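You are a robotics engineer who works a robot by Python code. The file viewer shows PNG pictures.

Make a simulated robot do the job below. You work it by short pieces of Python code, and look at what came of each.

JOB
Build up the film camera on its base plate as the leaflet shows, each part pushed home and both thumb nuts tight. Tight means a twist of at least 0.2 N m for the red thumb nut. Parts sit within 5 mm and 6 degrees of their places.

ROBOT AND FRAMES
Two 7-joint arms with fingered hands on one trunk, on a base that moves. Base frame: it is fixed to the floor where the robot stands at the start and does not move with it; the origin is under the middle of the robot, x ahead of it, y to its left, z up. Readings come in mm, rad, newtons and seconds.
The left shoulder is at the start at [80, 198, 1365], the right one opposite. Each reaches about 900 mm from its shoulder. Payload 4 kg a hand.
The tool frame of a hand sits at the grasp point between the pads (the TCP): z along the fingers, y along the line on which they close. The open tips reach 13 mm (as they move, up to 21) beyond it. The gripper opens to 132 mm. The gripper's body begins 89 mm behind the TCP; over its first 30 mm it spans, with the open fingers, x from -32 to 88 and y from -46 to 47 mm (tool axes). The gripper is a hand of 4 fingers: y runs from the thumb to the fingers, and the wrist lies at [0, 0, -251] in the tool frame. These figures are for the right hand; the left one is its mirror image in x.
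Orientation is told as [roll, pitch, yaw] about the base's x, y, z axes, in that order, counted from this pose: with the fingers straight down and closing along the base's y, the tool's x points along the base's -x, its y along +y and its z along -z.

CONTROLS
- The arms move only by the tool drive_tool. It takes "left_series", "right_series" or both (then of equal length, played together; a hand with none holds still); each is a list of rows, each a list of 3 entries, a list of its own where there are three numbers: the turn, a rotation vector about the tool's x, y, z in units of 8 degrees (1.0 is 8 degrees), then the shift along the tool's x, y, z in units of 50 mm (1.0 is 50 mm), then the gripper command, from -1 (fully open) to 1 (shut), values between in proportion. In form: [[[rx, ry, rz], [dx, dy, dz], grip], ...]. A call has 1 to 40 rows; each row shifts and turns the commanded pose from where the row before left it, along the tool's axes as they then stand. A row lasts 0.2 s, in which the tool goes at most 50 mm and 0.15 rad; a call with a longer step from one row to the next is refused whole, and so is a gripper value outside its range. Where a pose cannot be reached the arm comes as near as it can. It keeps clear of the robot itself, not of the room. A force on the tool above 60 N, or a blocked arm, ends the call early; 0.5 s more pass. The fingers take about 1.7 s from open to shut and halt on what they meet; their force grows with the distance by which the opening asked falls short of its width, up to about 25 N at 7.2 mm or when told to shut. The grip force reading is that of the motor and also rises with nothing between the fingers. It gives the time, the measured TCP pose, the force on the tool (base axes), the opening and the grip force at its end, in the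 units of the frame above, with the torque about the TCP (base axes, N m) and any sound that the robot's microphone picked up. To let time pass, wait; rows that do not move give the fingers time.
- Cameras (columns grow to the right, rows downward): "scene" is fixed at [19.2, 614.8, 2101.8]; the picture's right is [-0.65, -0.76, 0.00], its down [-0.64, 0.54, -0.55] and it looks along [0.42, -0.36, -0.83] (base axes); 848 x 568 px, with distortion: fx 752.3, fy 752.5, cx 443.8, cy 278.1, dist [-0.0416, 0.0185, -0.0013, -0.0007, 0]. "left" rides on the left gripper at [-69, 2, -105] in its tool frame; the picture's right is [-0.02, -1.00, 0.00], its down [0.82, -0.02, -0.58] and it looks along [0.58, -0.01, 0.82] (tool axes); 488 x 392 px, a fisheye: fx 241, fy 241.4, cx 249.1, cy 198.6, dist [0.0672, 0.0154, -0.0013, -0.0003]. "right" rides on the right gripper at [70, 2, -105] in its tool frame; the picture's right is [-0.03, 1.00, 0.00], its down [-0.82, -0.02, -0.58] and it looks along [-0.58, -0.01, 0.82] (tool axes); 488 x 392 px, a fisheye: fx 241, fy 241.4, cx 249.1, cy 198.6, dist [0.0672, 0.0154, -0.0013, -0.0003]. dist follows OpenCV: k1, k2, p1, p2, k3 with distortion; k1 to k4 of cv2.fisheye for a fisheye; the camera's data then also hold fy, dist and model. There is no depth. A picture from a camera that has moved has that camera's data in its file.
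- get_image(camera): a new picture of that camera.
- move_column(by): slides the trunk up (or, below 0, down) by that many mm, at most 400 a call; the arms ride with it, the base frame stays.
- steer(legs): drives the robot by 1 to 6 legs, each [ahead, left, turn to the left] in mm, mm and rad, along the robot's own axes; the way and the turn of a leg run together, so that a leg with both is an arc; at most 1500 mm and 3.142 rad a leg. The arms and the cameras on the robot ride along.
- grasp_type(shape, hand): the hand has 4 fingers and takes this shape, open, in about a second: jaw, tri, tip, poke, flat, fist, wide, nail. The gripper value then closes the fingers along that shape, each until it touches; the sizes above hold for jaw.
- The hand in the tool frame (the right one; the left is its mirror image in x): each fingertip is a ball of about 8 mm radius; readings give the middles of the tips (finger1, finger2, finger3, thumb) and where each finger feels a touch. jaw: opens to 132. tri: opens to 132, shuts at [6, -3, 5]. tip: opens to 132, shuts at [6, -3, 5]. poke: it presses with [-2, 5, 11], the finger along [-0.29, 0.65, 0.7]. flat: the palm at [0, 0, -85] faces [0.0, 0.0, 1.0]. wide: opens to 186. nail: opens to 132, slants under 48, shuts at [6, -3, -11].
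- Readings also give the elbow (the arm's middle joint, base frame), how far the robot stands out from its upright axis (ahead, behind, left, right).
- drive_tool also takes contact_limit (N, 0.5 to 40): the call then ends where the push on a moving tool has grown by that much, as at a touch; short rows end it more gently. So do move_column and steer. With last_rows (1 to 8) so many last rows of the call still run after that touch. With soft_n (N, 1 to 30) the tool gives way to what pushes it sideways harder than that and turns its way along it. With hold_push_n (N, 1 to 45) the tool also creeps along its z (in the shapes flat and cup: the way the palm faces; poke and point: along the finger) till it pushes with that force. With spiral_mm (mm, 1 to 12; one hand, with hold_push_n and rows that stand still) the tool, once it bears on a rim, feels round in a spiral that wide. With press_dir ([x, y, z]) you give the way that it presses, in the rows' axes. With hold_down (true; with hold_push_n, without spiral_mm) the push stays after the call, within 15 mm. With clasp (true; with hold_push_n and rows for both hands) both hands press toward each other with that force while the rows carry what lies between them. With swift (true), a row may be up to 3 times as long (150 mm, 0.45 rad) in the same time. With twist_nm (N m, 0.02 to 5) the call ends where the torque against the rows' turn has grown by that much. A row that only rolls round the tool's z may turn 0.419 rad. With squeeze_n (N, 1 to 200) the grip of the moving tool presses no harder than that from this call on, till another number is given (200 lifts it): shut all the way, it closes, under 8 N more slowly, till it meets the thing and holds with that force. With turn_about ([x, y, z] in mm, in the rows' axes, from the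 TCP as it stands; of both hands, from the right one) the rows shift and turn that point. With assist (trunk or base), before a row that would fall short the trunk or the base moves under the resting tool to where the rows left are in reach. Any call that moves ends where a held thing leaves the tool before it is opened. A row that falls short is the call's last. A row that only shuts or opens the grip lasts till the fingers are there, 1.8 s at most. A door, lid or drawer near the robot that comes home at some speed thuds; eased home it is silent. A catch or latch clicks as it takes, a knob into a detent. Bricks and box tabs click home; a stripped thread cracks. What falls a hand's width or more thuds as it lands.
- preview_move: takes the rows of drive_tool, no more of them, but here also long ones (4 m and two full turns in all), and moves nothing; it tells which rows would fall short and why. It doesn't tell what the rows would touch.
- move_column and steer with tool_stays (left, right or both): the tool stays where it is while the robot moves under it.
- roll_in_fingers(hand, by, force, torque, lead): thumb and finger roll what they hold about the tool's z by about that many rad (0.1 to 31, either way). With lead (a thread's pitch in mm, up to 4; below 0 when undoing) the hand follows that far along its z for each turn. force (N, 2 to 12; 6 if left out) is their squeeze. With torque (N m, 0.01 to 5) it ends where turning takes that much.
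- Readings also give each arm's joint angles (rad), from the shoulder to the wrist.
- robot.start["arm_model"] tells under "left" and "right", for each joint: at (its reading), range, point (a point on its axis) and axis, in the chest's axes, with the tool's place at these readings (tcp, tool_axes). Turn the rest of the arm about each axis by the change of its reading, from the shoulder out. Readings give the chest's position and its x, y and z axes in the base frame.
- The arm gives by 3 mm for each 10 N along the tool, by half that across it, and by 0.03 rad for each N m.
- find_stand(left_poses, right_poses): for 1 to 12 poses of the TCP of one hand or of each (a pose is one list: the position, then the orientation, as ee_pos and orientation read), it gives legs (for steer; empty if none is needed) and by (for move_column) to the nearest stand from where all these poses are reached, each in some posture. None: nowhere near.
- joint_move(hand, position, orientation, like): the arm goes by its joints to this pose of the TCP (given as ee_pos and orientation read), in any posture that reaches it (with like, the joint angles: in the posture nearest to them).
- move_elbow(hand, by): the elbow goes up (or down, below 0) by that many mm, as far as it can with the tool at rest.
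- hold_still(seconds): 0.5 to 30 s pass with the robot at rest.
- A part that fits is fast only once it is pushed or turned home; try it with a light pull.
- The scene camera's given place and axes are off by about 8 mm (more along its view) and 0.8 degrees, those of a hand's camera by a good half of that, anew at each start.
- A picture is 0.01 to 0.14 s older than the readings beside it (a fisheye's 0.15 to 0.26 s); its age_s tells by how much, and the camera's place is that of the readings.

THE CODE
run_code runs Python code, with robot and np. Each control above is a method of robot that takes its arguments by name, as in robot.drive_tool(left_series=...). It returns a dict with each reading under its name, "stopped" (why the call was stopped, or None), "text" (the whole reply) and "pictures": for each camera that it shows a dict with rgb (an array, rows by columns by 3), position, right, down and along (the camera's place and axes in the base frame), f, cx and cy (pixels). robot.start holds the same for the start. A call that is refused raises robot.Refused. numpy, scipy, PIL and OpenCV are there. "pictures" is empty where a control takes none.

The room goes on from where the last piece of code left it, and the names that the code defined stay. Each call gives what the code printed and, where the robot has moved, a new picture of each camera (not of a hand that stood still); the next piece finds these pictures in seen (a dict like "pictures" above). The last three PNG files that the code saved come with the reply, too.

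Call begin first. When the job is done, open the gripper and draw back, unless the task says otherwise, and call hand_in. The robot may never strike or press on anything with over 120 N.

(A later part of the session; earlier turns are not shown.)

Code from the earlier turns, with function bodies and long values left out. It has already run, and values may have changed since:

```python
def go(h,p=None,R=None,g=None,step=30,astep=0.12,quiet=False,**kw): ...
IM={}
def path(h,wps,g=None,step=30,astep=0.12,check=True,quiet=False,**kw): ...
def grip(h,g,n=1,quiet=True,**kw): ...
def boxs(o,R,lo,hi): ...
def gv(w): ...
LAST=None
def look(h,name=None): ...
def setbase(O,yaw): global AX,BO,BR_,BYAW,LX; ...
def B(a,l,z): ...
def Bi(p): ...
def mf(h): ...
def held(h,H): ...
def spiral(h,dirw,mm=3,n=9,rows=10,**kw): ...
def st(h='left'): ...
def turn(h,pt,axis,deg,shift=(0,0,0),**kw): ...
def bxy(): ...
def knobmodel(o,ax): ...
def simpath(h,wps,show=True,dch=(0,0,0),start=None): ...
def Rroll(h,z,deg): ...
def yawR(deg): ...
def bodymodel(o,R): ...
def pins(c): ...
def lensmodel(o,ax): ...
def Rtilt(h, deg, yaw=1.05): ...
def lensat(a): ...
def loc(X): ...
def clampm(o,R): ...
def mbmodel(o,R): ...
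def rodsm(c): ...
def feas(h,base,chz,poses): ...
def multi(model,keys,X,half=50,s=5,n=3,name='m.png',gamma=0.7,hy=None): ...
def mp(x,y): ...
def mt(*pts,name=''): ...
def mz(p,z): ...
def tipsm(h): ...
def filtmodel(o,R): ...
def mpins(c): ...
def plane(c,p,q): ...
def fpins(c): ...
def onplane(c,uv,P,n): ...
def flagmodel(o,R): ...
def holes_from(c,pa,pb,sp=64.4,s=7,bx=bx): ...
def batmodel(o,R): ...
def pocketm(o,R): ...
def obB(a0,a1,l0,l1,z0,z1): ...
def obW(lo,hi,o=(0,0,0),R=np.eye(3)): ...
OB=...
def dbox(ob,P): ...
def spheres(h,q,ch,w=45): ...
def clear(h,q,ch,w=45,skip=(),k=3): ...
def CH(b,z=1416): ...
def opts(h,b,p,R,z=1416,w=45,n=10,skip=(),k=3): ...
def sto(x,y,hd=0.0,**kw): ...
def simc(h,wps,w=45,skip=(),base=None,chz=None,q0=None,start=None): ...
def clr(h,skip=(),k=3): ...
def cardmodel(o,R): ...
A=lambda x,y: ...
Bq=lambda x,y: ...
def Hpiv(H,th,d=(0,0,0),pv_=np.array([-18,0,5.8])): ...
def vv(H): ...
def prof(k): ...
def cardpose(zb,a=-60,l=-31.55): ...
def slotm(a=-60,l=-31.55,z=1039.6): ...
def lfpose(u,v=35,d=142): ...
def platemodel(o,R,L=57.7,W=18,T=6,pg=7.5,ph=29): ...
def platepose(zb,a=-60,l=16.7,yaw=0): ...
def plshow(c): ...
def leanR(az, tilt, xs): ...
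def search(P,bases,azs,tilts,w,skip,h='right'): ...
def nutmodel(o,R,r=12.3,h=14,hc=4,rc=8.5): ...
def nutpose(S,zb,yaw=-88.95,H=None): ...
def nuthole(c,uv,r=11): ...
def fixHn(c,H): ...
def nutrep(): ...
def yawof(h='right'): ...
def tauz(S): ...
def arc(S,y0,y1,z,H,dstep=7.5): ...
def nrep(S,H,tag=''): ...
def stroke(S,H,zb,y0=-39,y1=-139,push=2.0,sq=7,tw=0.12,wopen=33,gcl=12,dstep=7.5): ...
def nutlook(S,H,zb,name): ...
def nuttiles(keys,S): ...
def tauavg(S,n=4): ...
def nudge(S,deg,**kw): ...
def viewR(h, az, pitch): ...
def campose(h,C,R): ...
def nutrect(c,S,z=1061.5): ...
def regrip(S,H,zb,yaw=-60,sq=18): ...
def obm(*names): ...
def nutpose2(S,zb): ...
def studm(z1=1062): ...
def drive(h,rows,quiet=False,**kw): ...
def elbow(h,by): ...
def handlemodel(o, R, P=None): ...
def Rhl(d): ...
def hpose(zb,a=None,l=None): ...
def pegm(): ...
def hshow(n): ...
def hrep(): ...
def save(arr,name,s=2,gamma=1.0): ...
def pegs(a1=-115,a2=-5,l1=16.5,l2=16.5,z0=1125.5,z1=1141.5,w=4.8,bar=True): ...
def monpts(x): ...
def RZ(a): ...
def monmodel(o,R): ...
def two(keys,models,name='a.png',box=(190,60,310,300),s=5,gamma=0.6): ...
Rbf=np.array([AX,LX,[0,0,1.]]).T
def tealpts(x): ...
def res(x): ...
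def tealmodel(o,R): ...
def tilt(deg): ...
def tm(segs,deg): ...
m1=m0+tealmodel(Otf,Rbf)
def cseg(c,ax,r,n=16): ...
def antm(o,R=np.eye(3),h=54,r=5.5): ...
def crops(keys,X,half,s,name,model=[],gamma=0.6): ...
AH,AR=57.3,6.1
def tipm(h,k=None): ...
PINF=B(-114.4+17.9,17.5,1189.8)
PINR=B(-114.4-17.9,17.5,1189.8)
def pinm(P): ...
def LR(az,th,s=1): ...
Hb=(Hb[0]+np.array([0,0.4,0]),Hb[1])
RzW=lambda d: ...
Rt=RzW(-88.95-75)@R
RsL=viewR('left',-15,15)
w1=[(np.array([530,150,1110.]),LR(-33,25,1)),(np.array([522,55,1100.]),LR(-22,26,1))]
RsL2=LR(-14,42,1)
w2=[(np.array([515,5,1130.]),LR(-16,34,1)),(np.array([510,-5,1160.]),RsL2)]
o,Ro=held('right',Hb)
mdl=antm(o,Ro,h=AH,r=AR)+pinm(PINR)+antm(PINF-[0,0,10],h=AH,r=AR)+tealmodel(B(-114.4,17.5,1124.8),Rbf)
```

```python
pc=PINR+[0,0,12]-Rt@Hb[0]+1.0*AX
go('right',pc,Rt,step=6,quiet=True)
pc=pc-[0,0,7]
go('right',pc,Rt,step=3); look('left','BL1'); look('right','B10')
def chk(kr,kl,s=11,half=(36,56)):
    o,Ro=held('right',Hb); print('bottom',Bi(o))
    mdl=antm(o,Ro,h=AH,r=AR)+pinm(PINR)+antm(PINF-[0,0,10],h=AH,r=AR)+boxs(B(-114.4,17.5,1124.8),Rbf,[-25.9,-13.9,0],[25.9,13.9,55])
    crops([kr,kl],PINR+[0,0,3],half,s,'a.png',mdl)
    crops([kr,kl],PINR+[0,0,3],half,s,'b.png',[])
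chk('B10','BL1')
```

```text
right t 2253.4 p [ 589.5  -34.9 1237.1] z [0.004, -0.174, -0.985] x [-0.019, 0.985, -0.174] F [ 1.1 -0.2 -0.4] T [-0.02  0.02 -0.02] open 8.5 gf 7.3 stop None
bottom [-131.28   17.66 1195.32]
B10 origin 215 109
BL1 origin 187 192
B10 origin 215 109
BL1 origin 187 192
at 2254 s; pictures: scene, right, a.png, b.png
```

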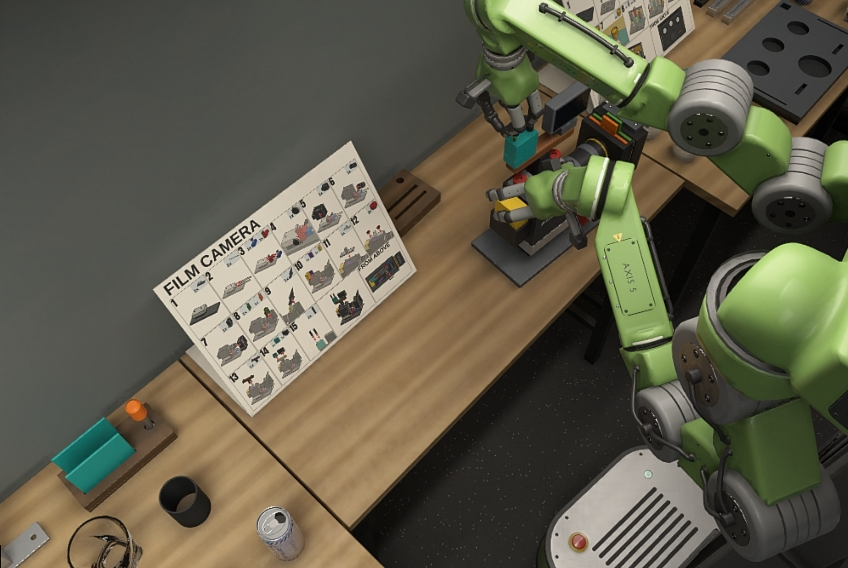

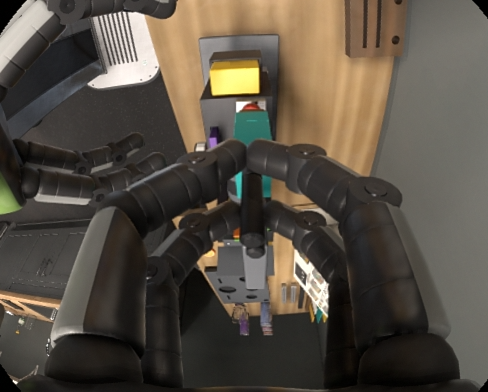

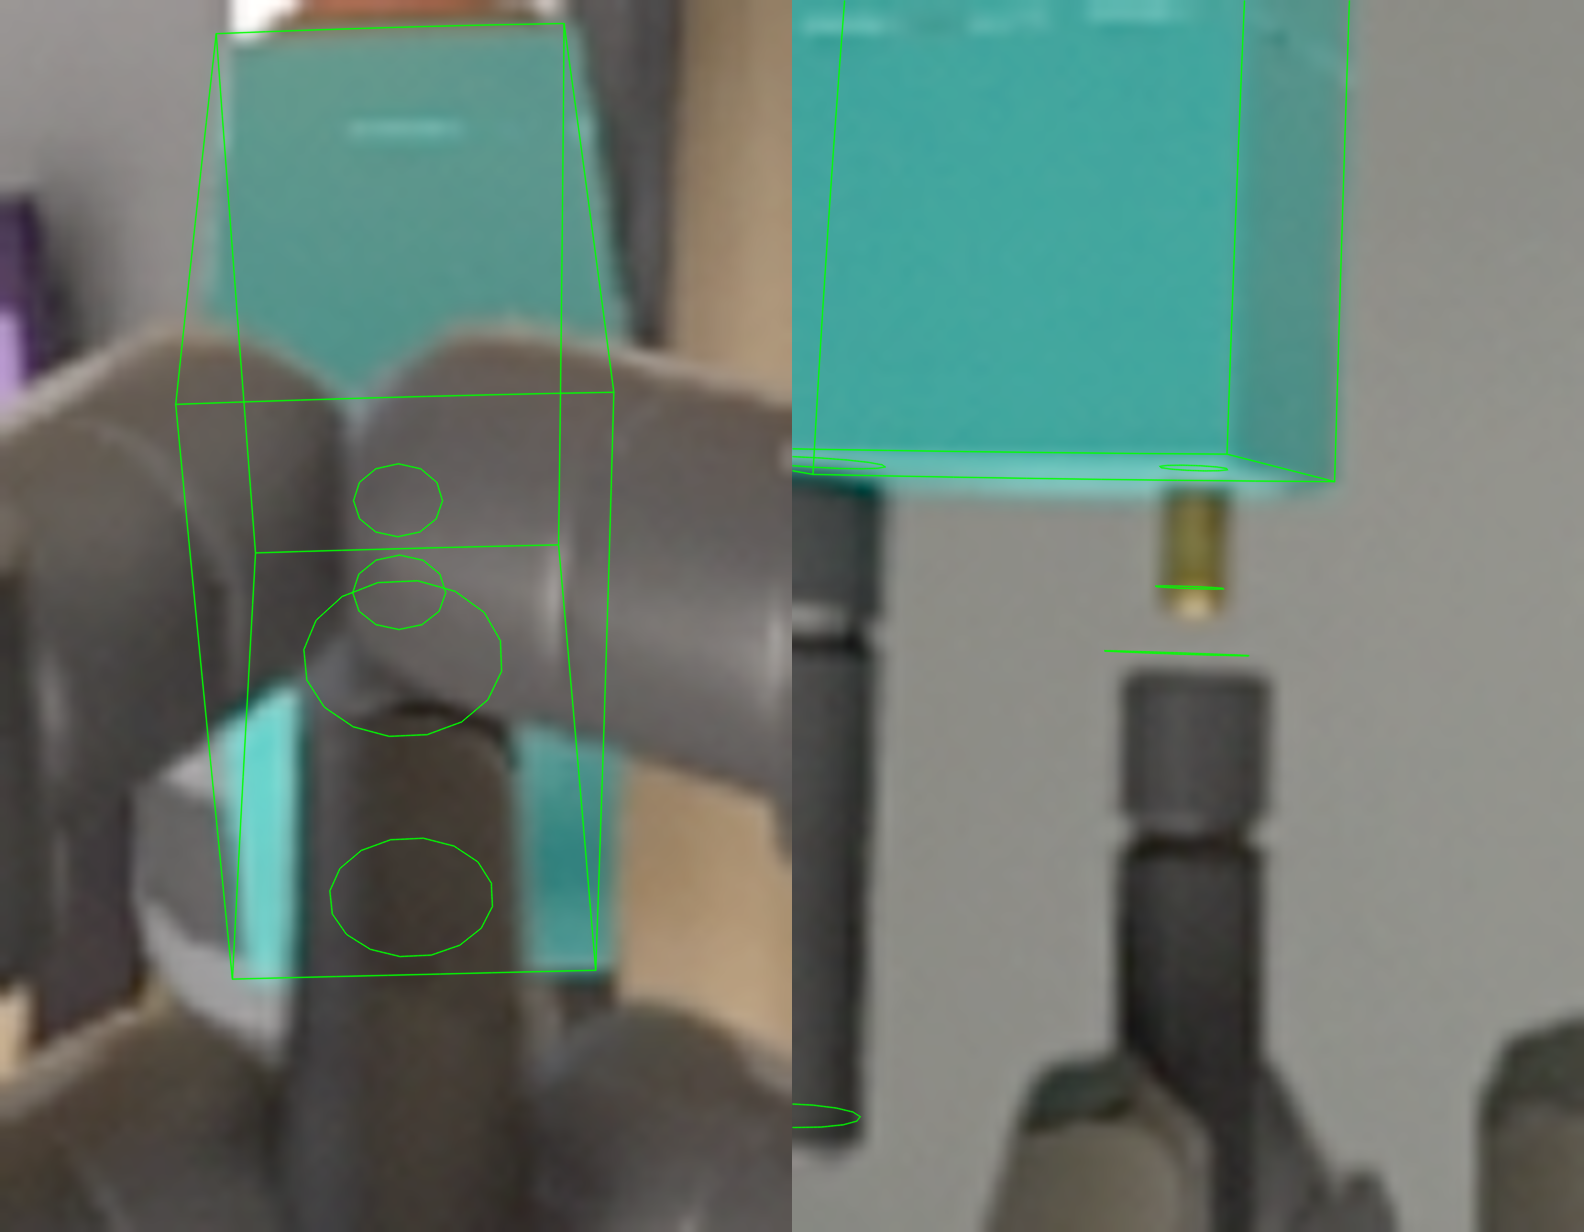

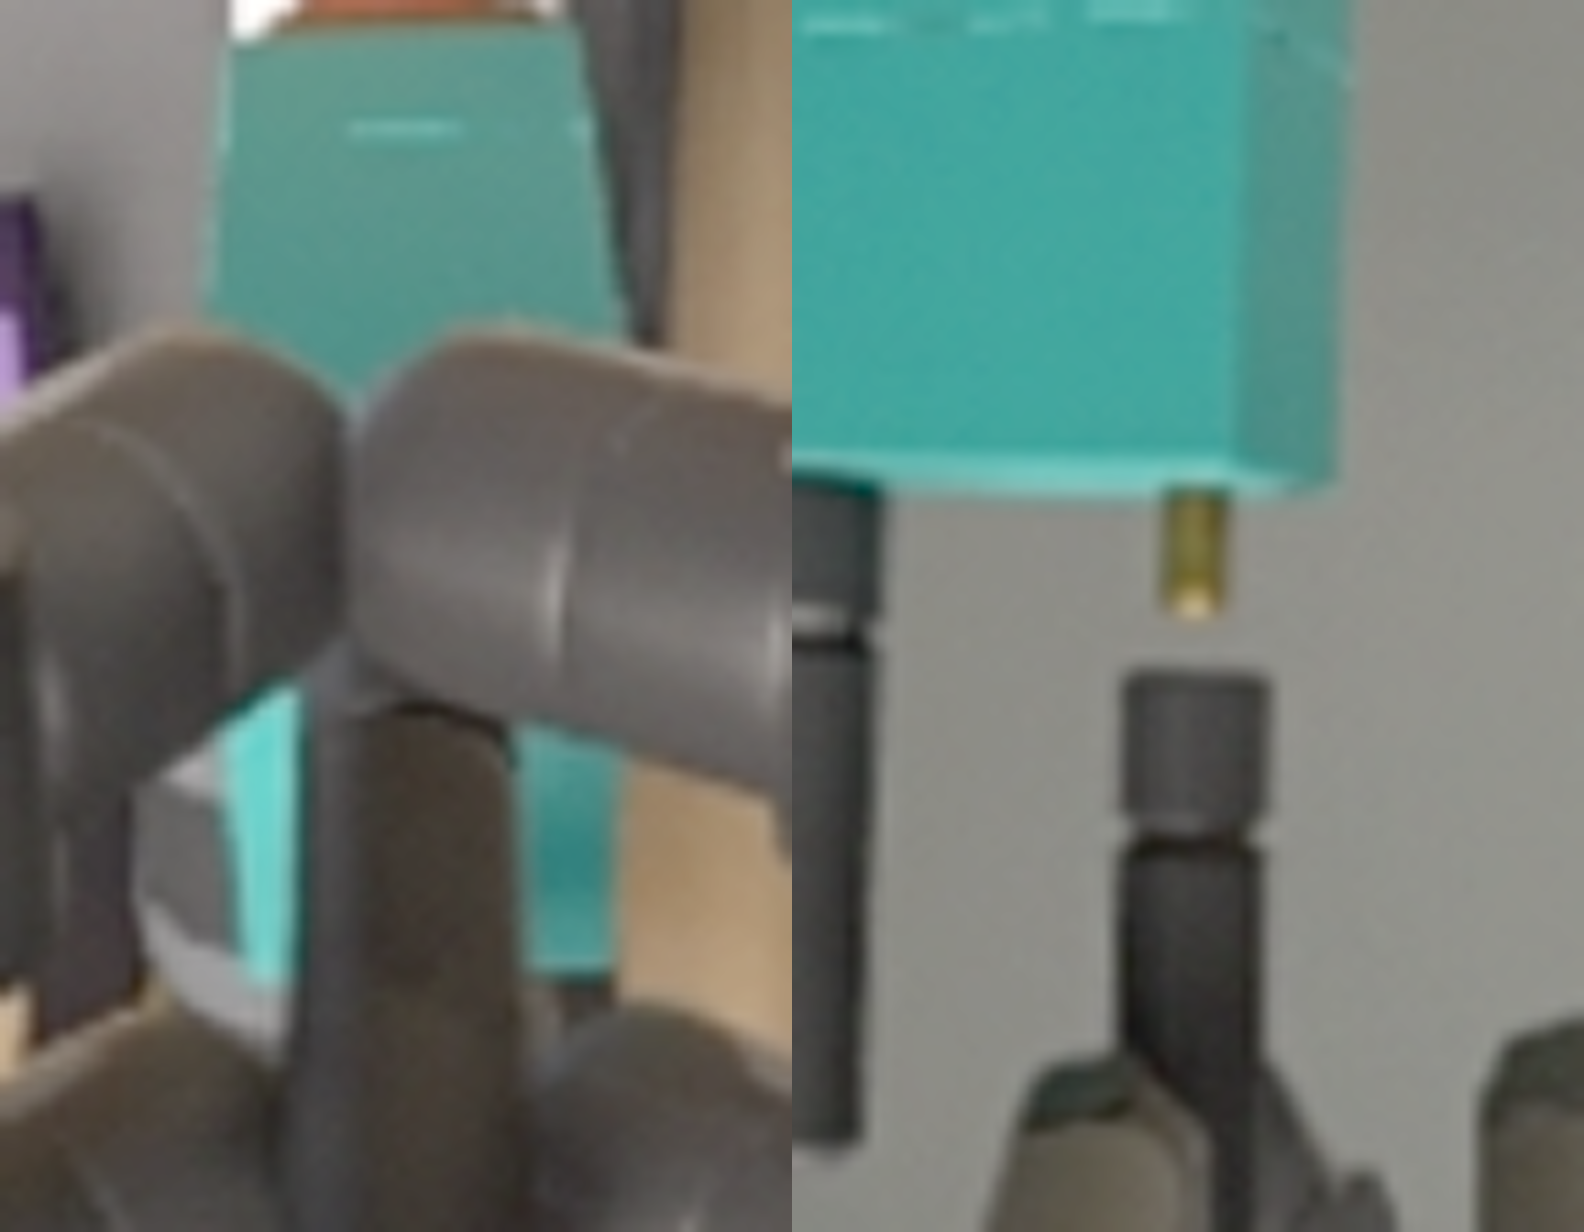

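```python
pc=pc+0.8*LX+0.45*AX-[0,0,2]
go('right',pc,Rt,step=2); look('left','BL2'); look('right','B11')
chk('B11','BL2')
import os; os.remove('b.png')
```

```text
right t 2254.9 p [ 590.1  -35.4 1234.8] z [0.003, -0.174, -0.985] x [-0.02, 0.985, -0.174] F [-0.2  0.1 -0.1] T [-0.01 -0.01  0.03] open 8.5 gf 7.1 stop None
bottom [-130.82   18.1  1192.82]
B11 origin 214 111
BL2 origin 186 192
B11 origin 214 111
BL2 origin 186 192
at 2256 s; pictures: scene, a.png
```

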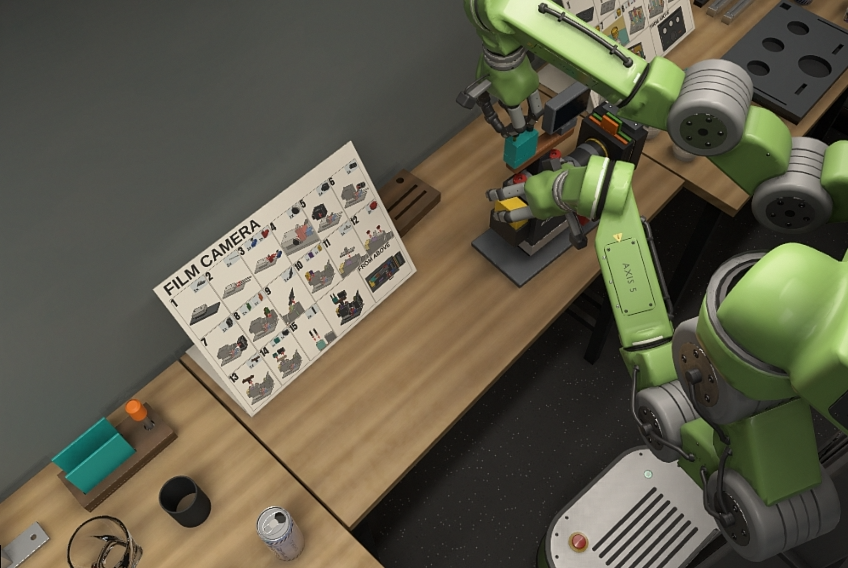

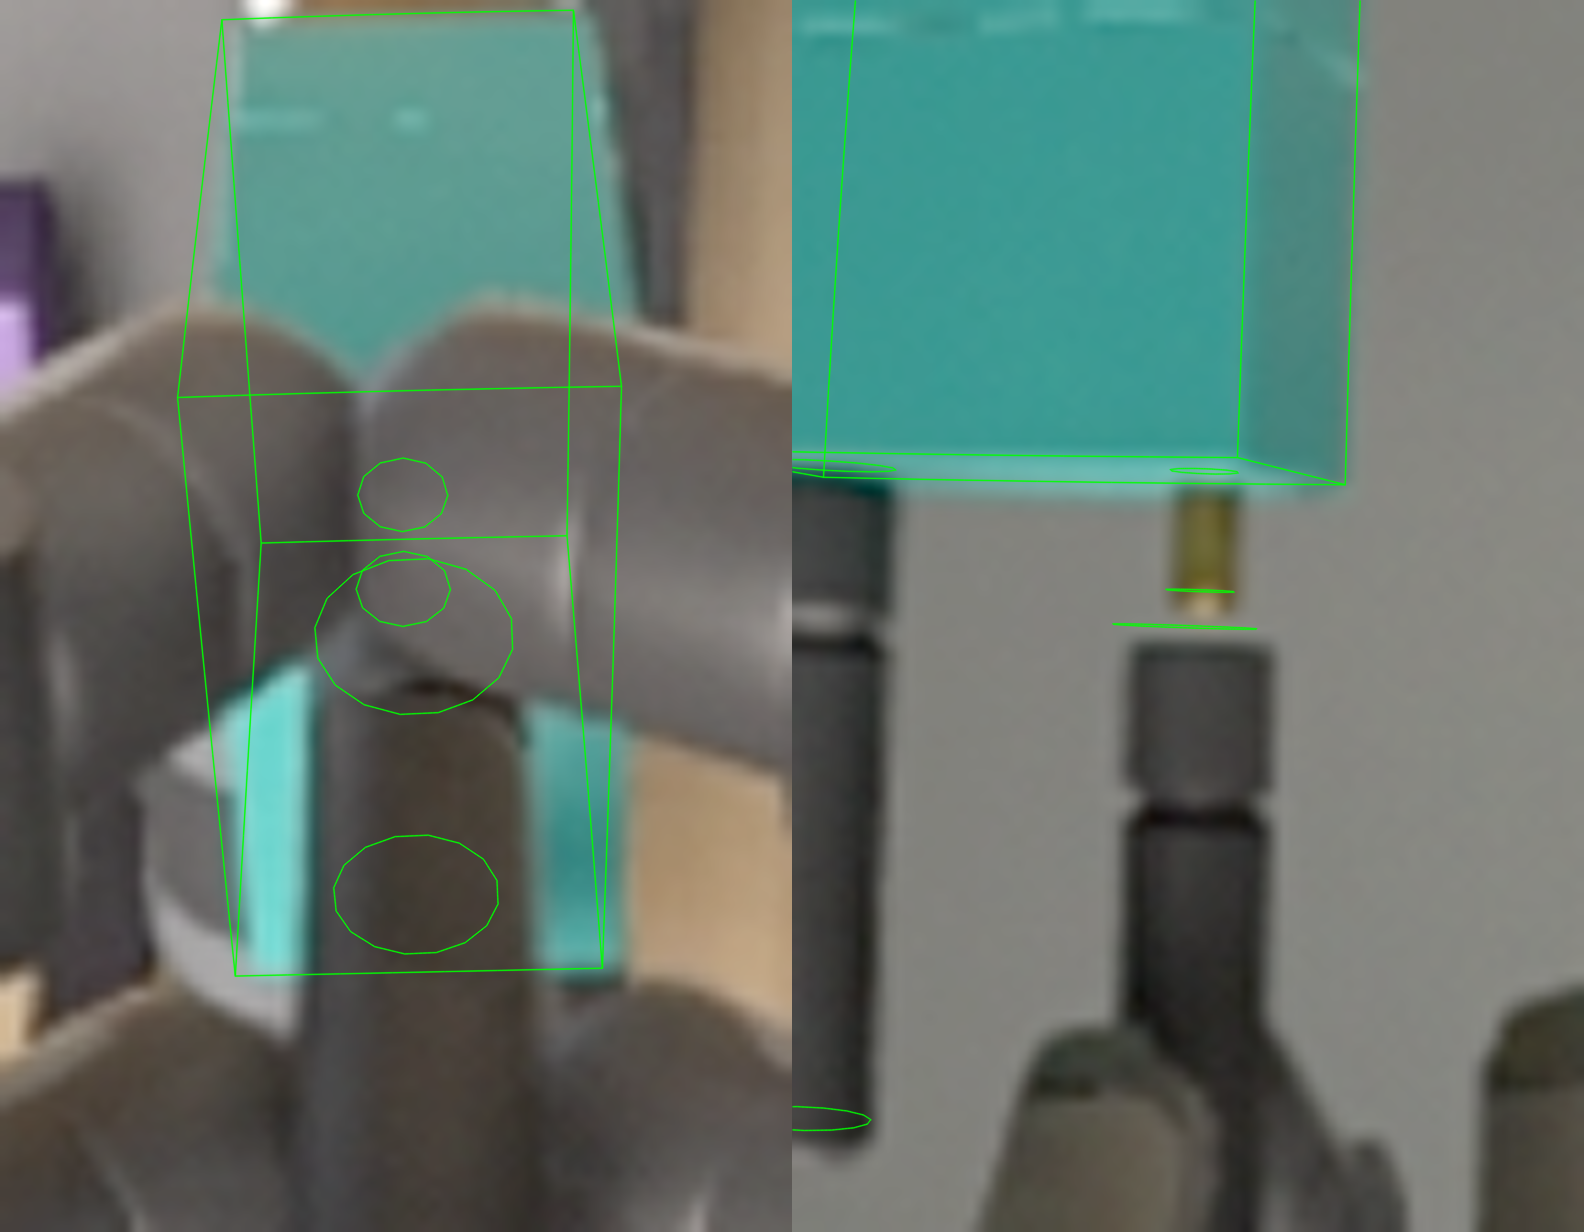

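```python
pc=pc+0.7*LX-0.1*AX
go('right',pc,Rt,step=2); look('left','BL3'); look('right','B12')
chk('B12','BL3'); os.remove('b.png')
```

```text
right t 2256.4 p [ 590.9  -35.4 1234.9] z [0.003, -0.174, -0.985] x [-0.02, 0.985, -0.174] F [ 0.1 -0.1  0.1] T [-0.02 -0.03  0.05] open 8.5 gf 6.8 stop None
bottom [-130.85   18.74 1192.89]
B12 origin 213 111
BL3 origin 186 193
B12 origin 213 111
BL3 origin 186 193
at 2257 s; pictures: scene, a.png
```

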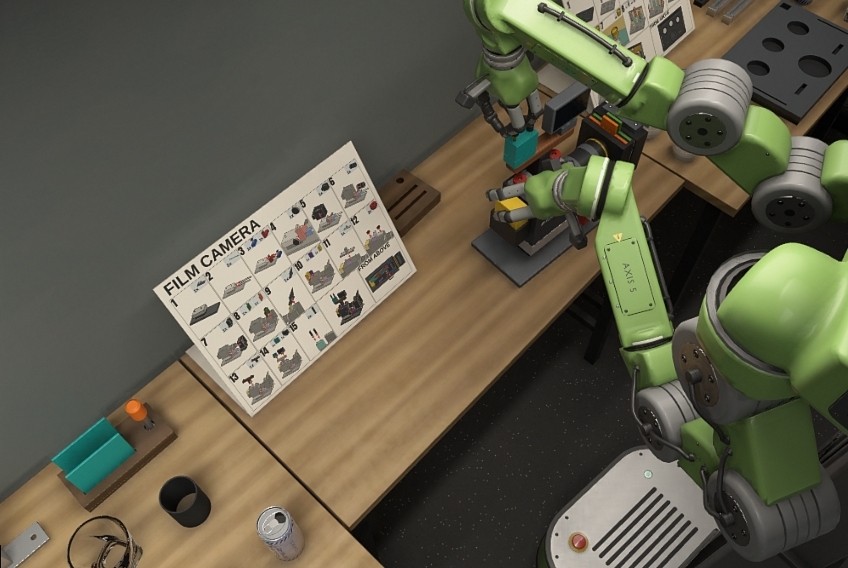

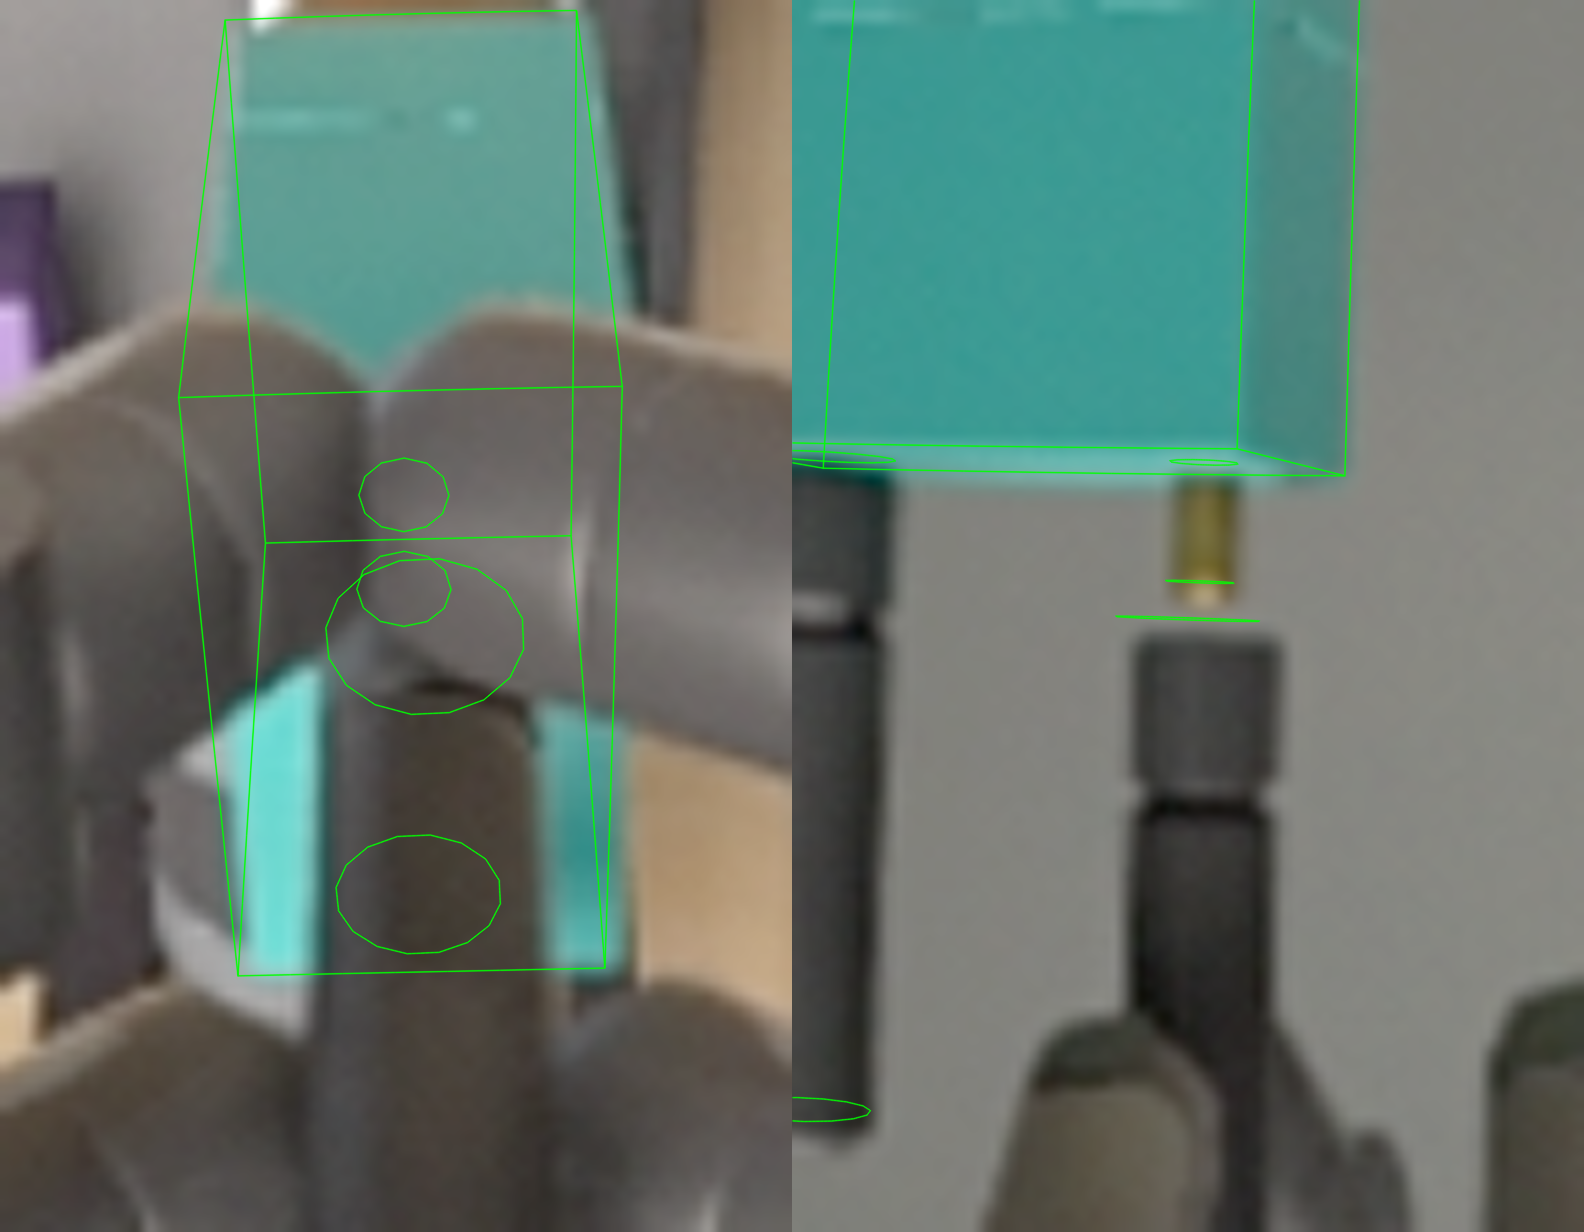

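```python
pe=pc-[0,0,7]
go('right',pe,Rt,step=1,contact_limit=2); mf('right'); look('left','BL4'); look('right','B13')
chk('B13','BL4',s=8); os.remove('b.png')
```

```text
right t 2259.4 p [ 591.   -35.2 1227.9] z [0.003, -0.174, -0.985] x [-0.02, 0.985, -0.174] F [-0.7 -0.6 -0.2] T [0.03 0.03 0.  ] open 8.5 gf 7.2 stop None
meanF [-0.68 -0.38 -0.14] T [ 0.02  0.03 -0.02] B [-149.8   18.5 1227.9]
bottom [-131.12   19.09 1186.04]
B13 origin 213 118
BL4 origin 186 193
B13 origin 213 118
BL4 origin 186 193
at 2261 s; pictures: scene, right, a.png
```

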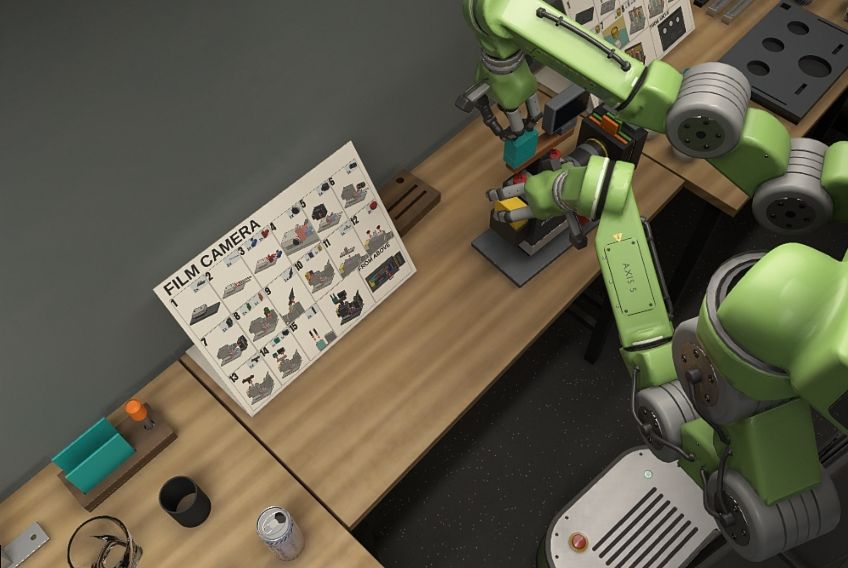

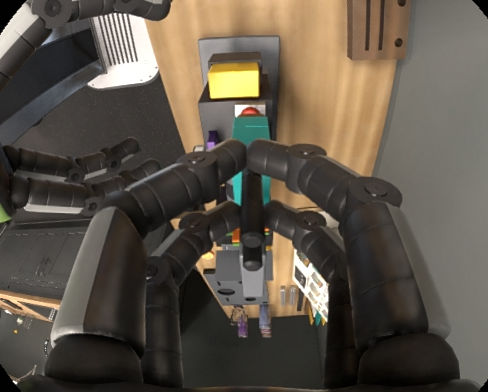

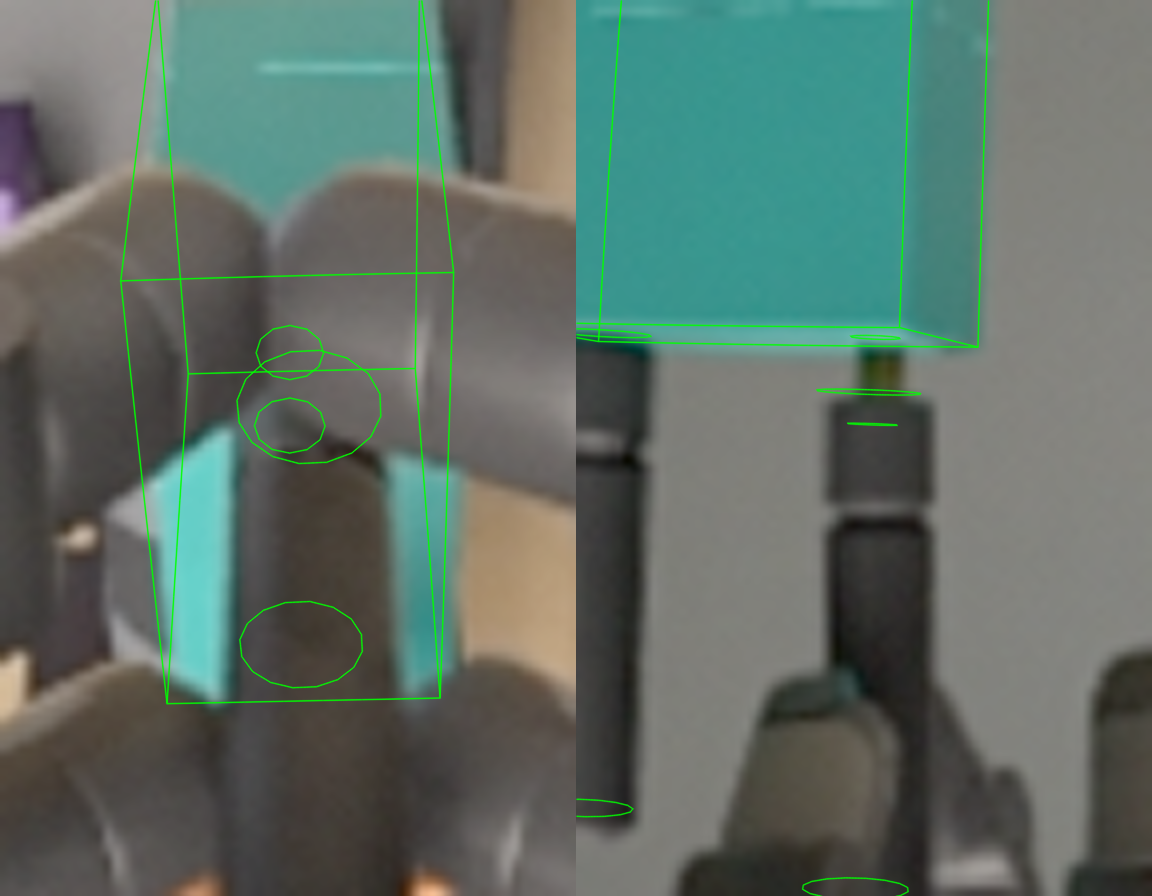

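```python
pe=pe-[0,0,5]+0.8*AX
go('right',pe,Rt,step=1,contact_limit=2.5); f_=mf('right')
for i in range(7):
    if f_[2]>3.2: break
    pe=pe-[0,0,0.6]
    go('right',pe,Rt,step=0.6,quiet=True); f_=mf('right')
look('left','BL5'); look('right','B14')
chk('B14','BL5',s=8,half=(50,60)); os.remove('b.png')
```

```text
right t 2262.5 p [ 590.9  -36.1 1222.9] z [0.003, -0.174, -0.985] x [-0.02, 0.985, -0.174] F [-0.4  0.2 -0.1] T [ 0.   -0.01 -0.02] open 8.5 gf 7.2 stop None
meanF [0.25 0.08 0.43] T [ 0.01 -0.02  0.  ] B [-148.9   18.3 1222.9]
meanF [0.   0.16 1.02] T [-0.01 -0.03  0.01] B [-149.4   18.5 1222. ]
   >> heard: snap
meanF [-0.06  0.76  2.57] T [-0.01 -0.01  0.03] B [-148.4   18.2 1221.6]
meanF [-0.17  0.67  2.5 ] T [-0.01 -0.02 -0.01] B [-148.5   18.3 1221.1]
meanF [-0.02  0.45  2.78] T [ 0.    0.01 -0.02] B [-148.5   18.3 1220.6]
meanF [0.06 1.13 3.3 ] T [-0.04 -0.02  0.01] B [-148.9   18.3 1220.1]
bottom [-130.44   18.79 1178.19]
B14 origin 199 121
BL5 origin 172 189
B14 origin 199 121
BL5 origin 172 189
at 2270 s; pictures: scene, right, a.png
```

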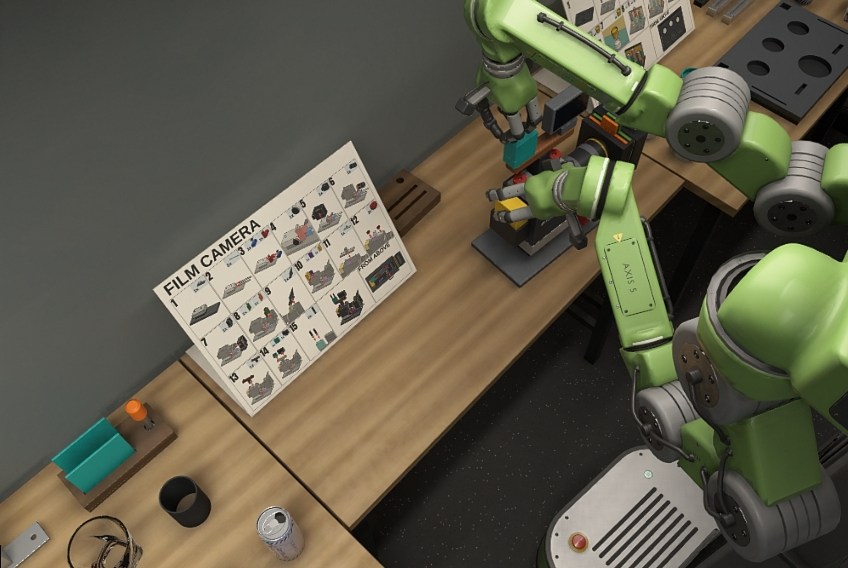

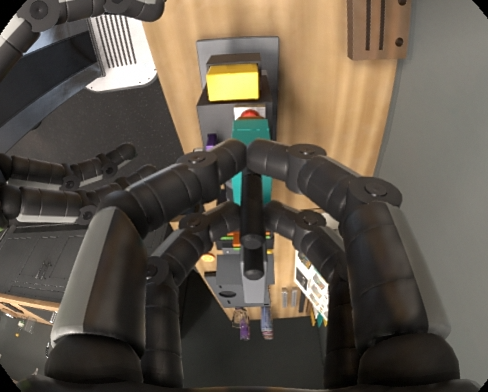

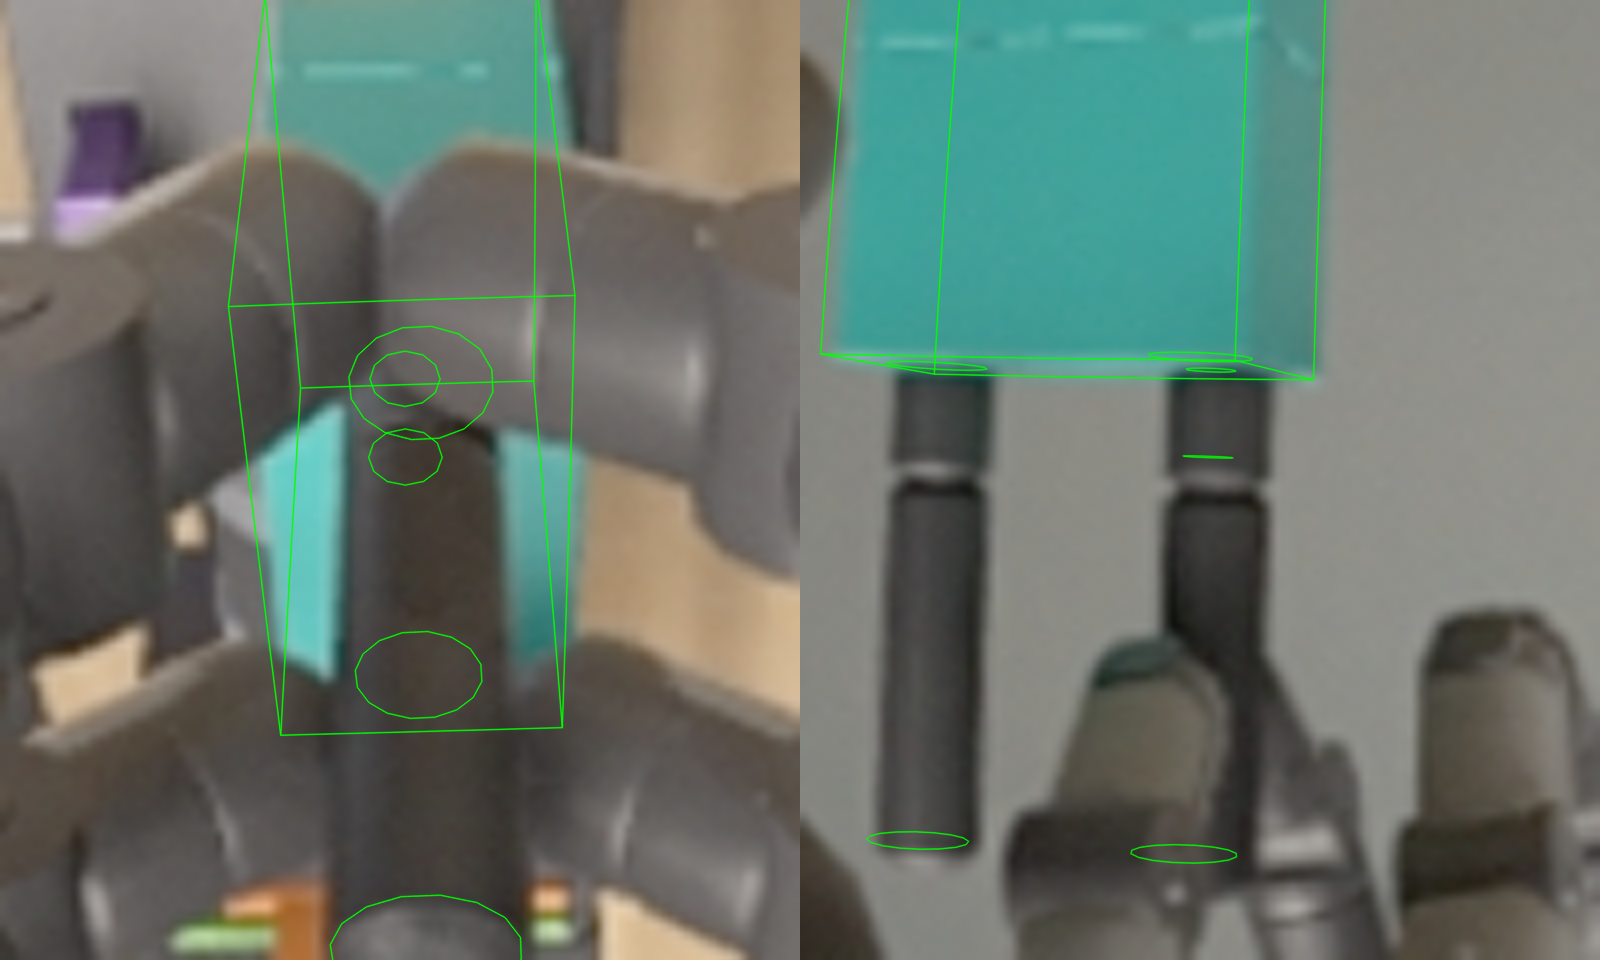

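```python
pe=pe+[0,0,1.0]; go('right',pe,Rt,step=1,quiet=True); mf('right')
pe=pe+[0,0,1.0]; go('right',pe,Rt,step=1,quiet=True); mf('right')
grip('right',gv(20),2); grip('right',gv(44),1)
OB['antR']=(B(-132.3,17.8,0),Rbf,np.array([-7,-7,1180.]),np.array([7,7,1238.]))
w=[(pe+[0,0,15],Rt),(pe+[0,0,22]-35*AX,Rt)]
simc('right',w,w=44)
go('right',*w[0],step=5,contact_limit=2.5); go('right',*w[1],step=8,contact_limit=2.5)
look('left','BL6'); look('right','B15')
mdl=m1+antm(PINF-[0,0,10],h=AH,r=AR)+antm(PINR-[0,0,10],h=AH,r=AR)
two(['BL6'],[mdl],box=(100,130,280,310),s=7,gamma=0.7,name='a.png')
two(['B15'],[mdl],box=(190,90,320,330),s=5,gamma=0.7,name='b.png')
```

```text
meanF [0.25 0.67 2.41] T [-0.07 -0.02  0.01] B [-148.9   18.3 1221. ]
meanF [0.02 0.52 2.87] T [-0.07 -0.03 -0.01] B [-148.9   18.3 1221.8]
[-0.46  0.96  0.94  0.06  1.02 -2.76  1.57] err 0.0 m6 2.72 [(14, 'antR', 'f-18tip'), (23, 'antR', 'f-18'), (27, 'antF', 'f-18tip')]
[-0.52  1.09  0.77  0.08  1.   -2.72  1.59] err 0.0 m6 2.72 [(16, 'antR', 'f-18tip'), (29, 'antR', 'f-18'), (41, 'antF', 'f-18tip')]
right t 2274.7 p [ 590.6  -36.4 1237. ] z [0.004, -0.174, -0.985] x [-0.021, 0.985, -0.174] F [-0.2  0.3 -0.1] T [0.01 0.01 0.  ] open 44.5 gf 0.0 stop None
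right t 2277.3 p [ 590.2   -1.4 1243.7] z [0.003, -0.174, -0.985] x [-0.02, 0.985, -0.174] F [-0.2  0.2 -0.1] T [-0.01  0.05  0.  ] open 44.5 gf 0.0 stop None
at 2278 s; pictures: scene, right, a.png, b.png
```

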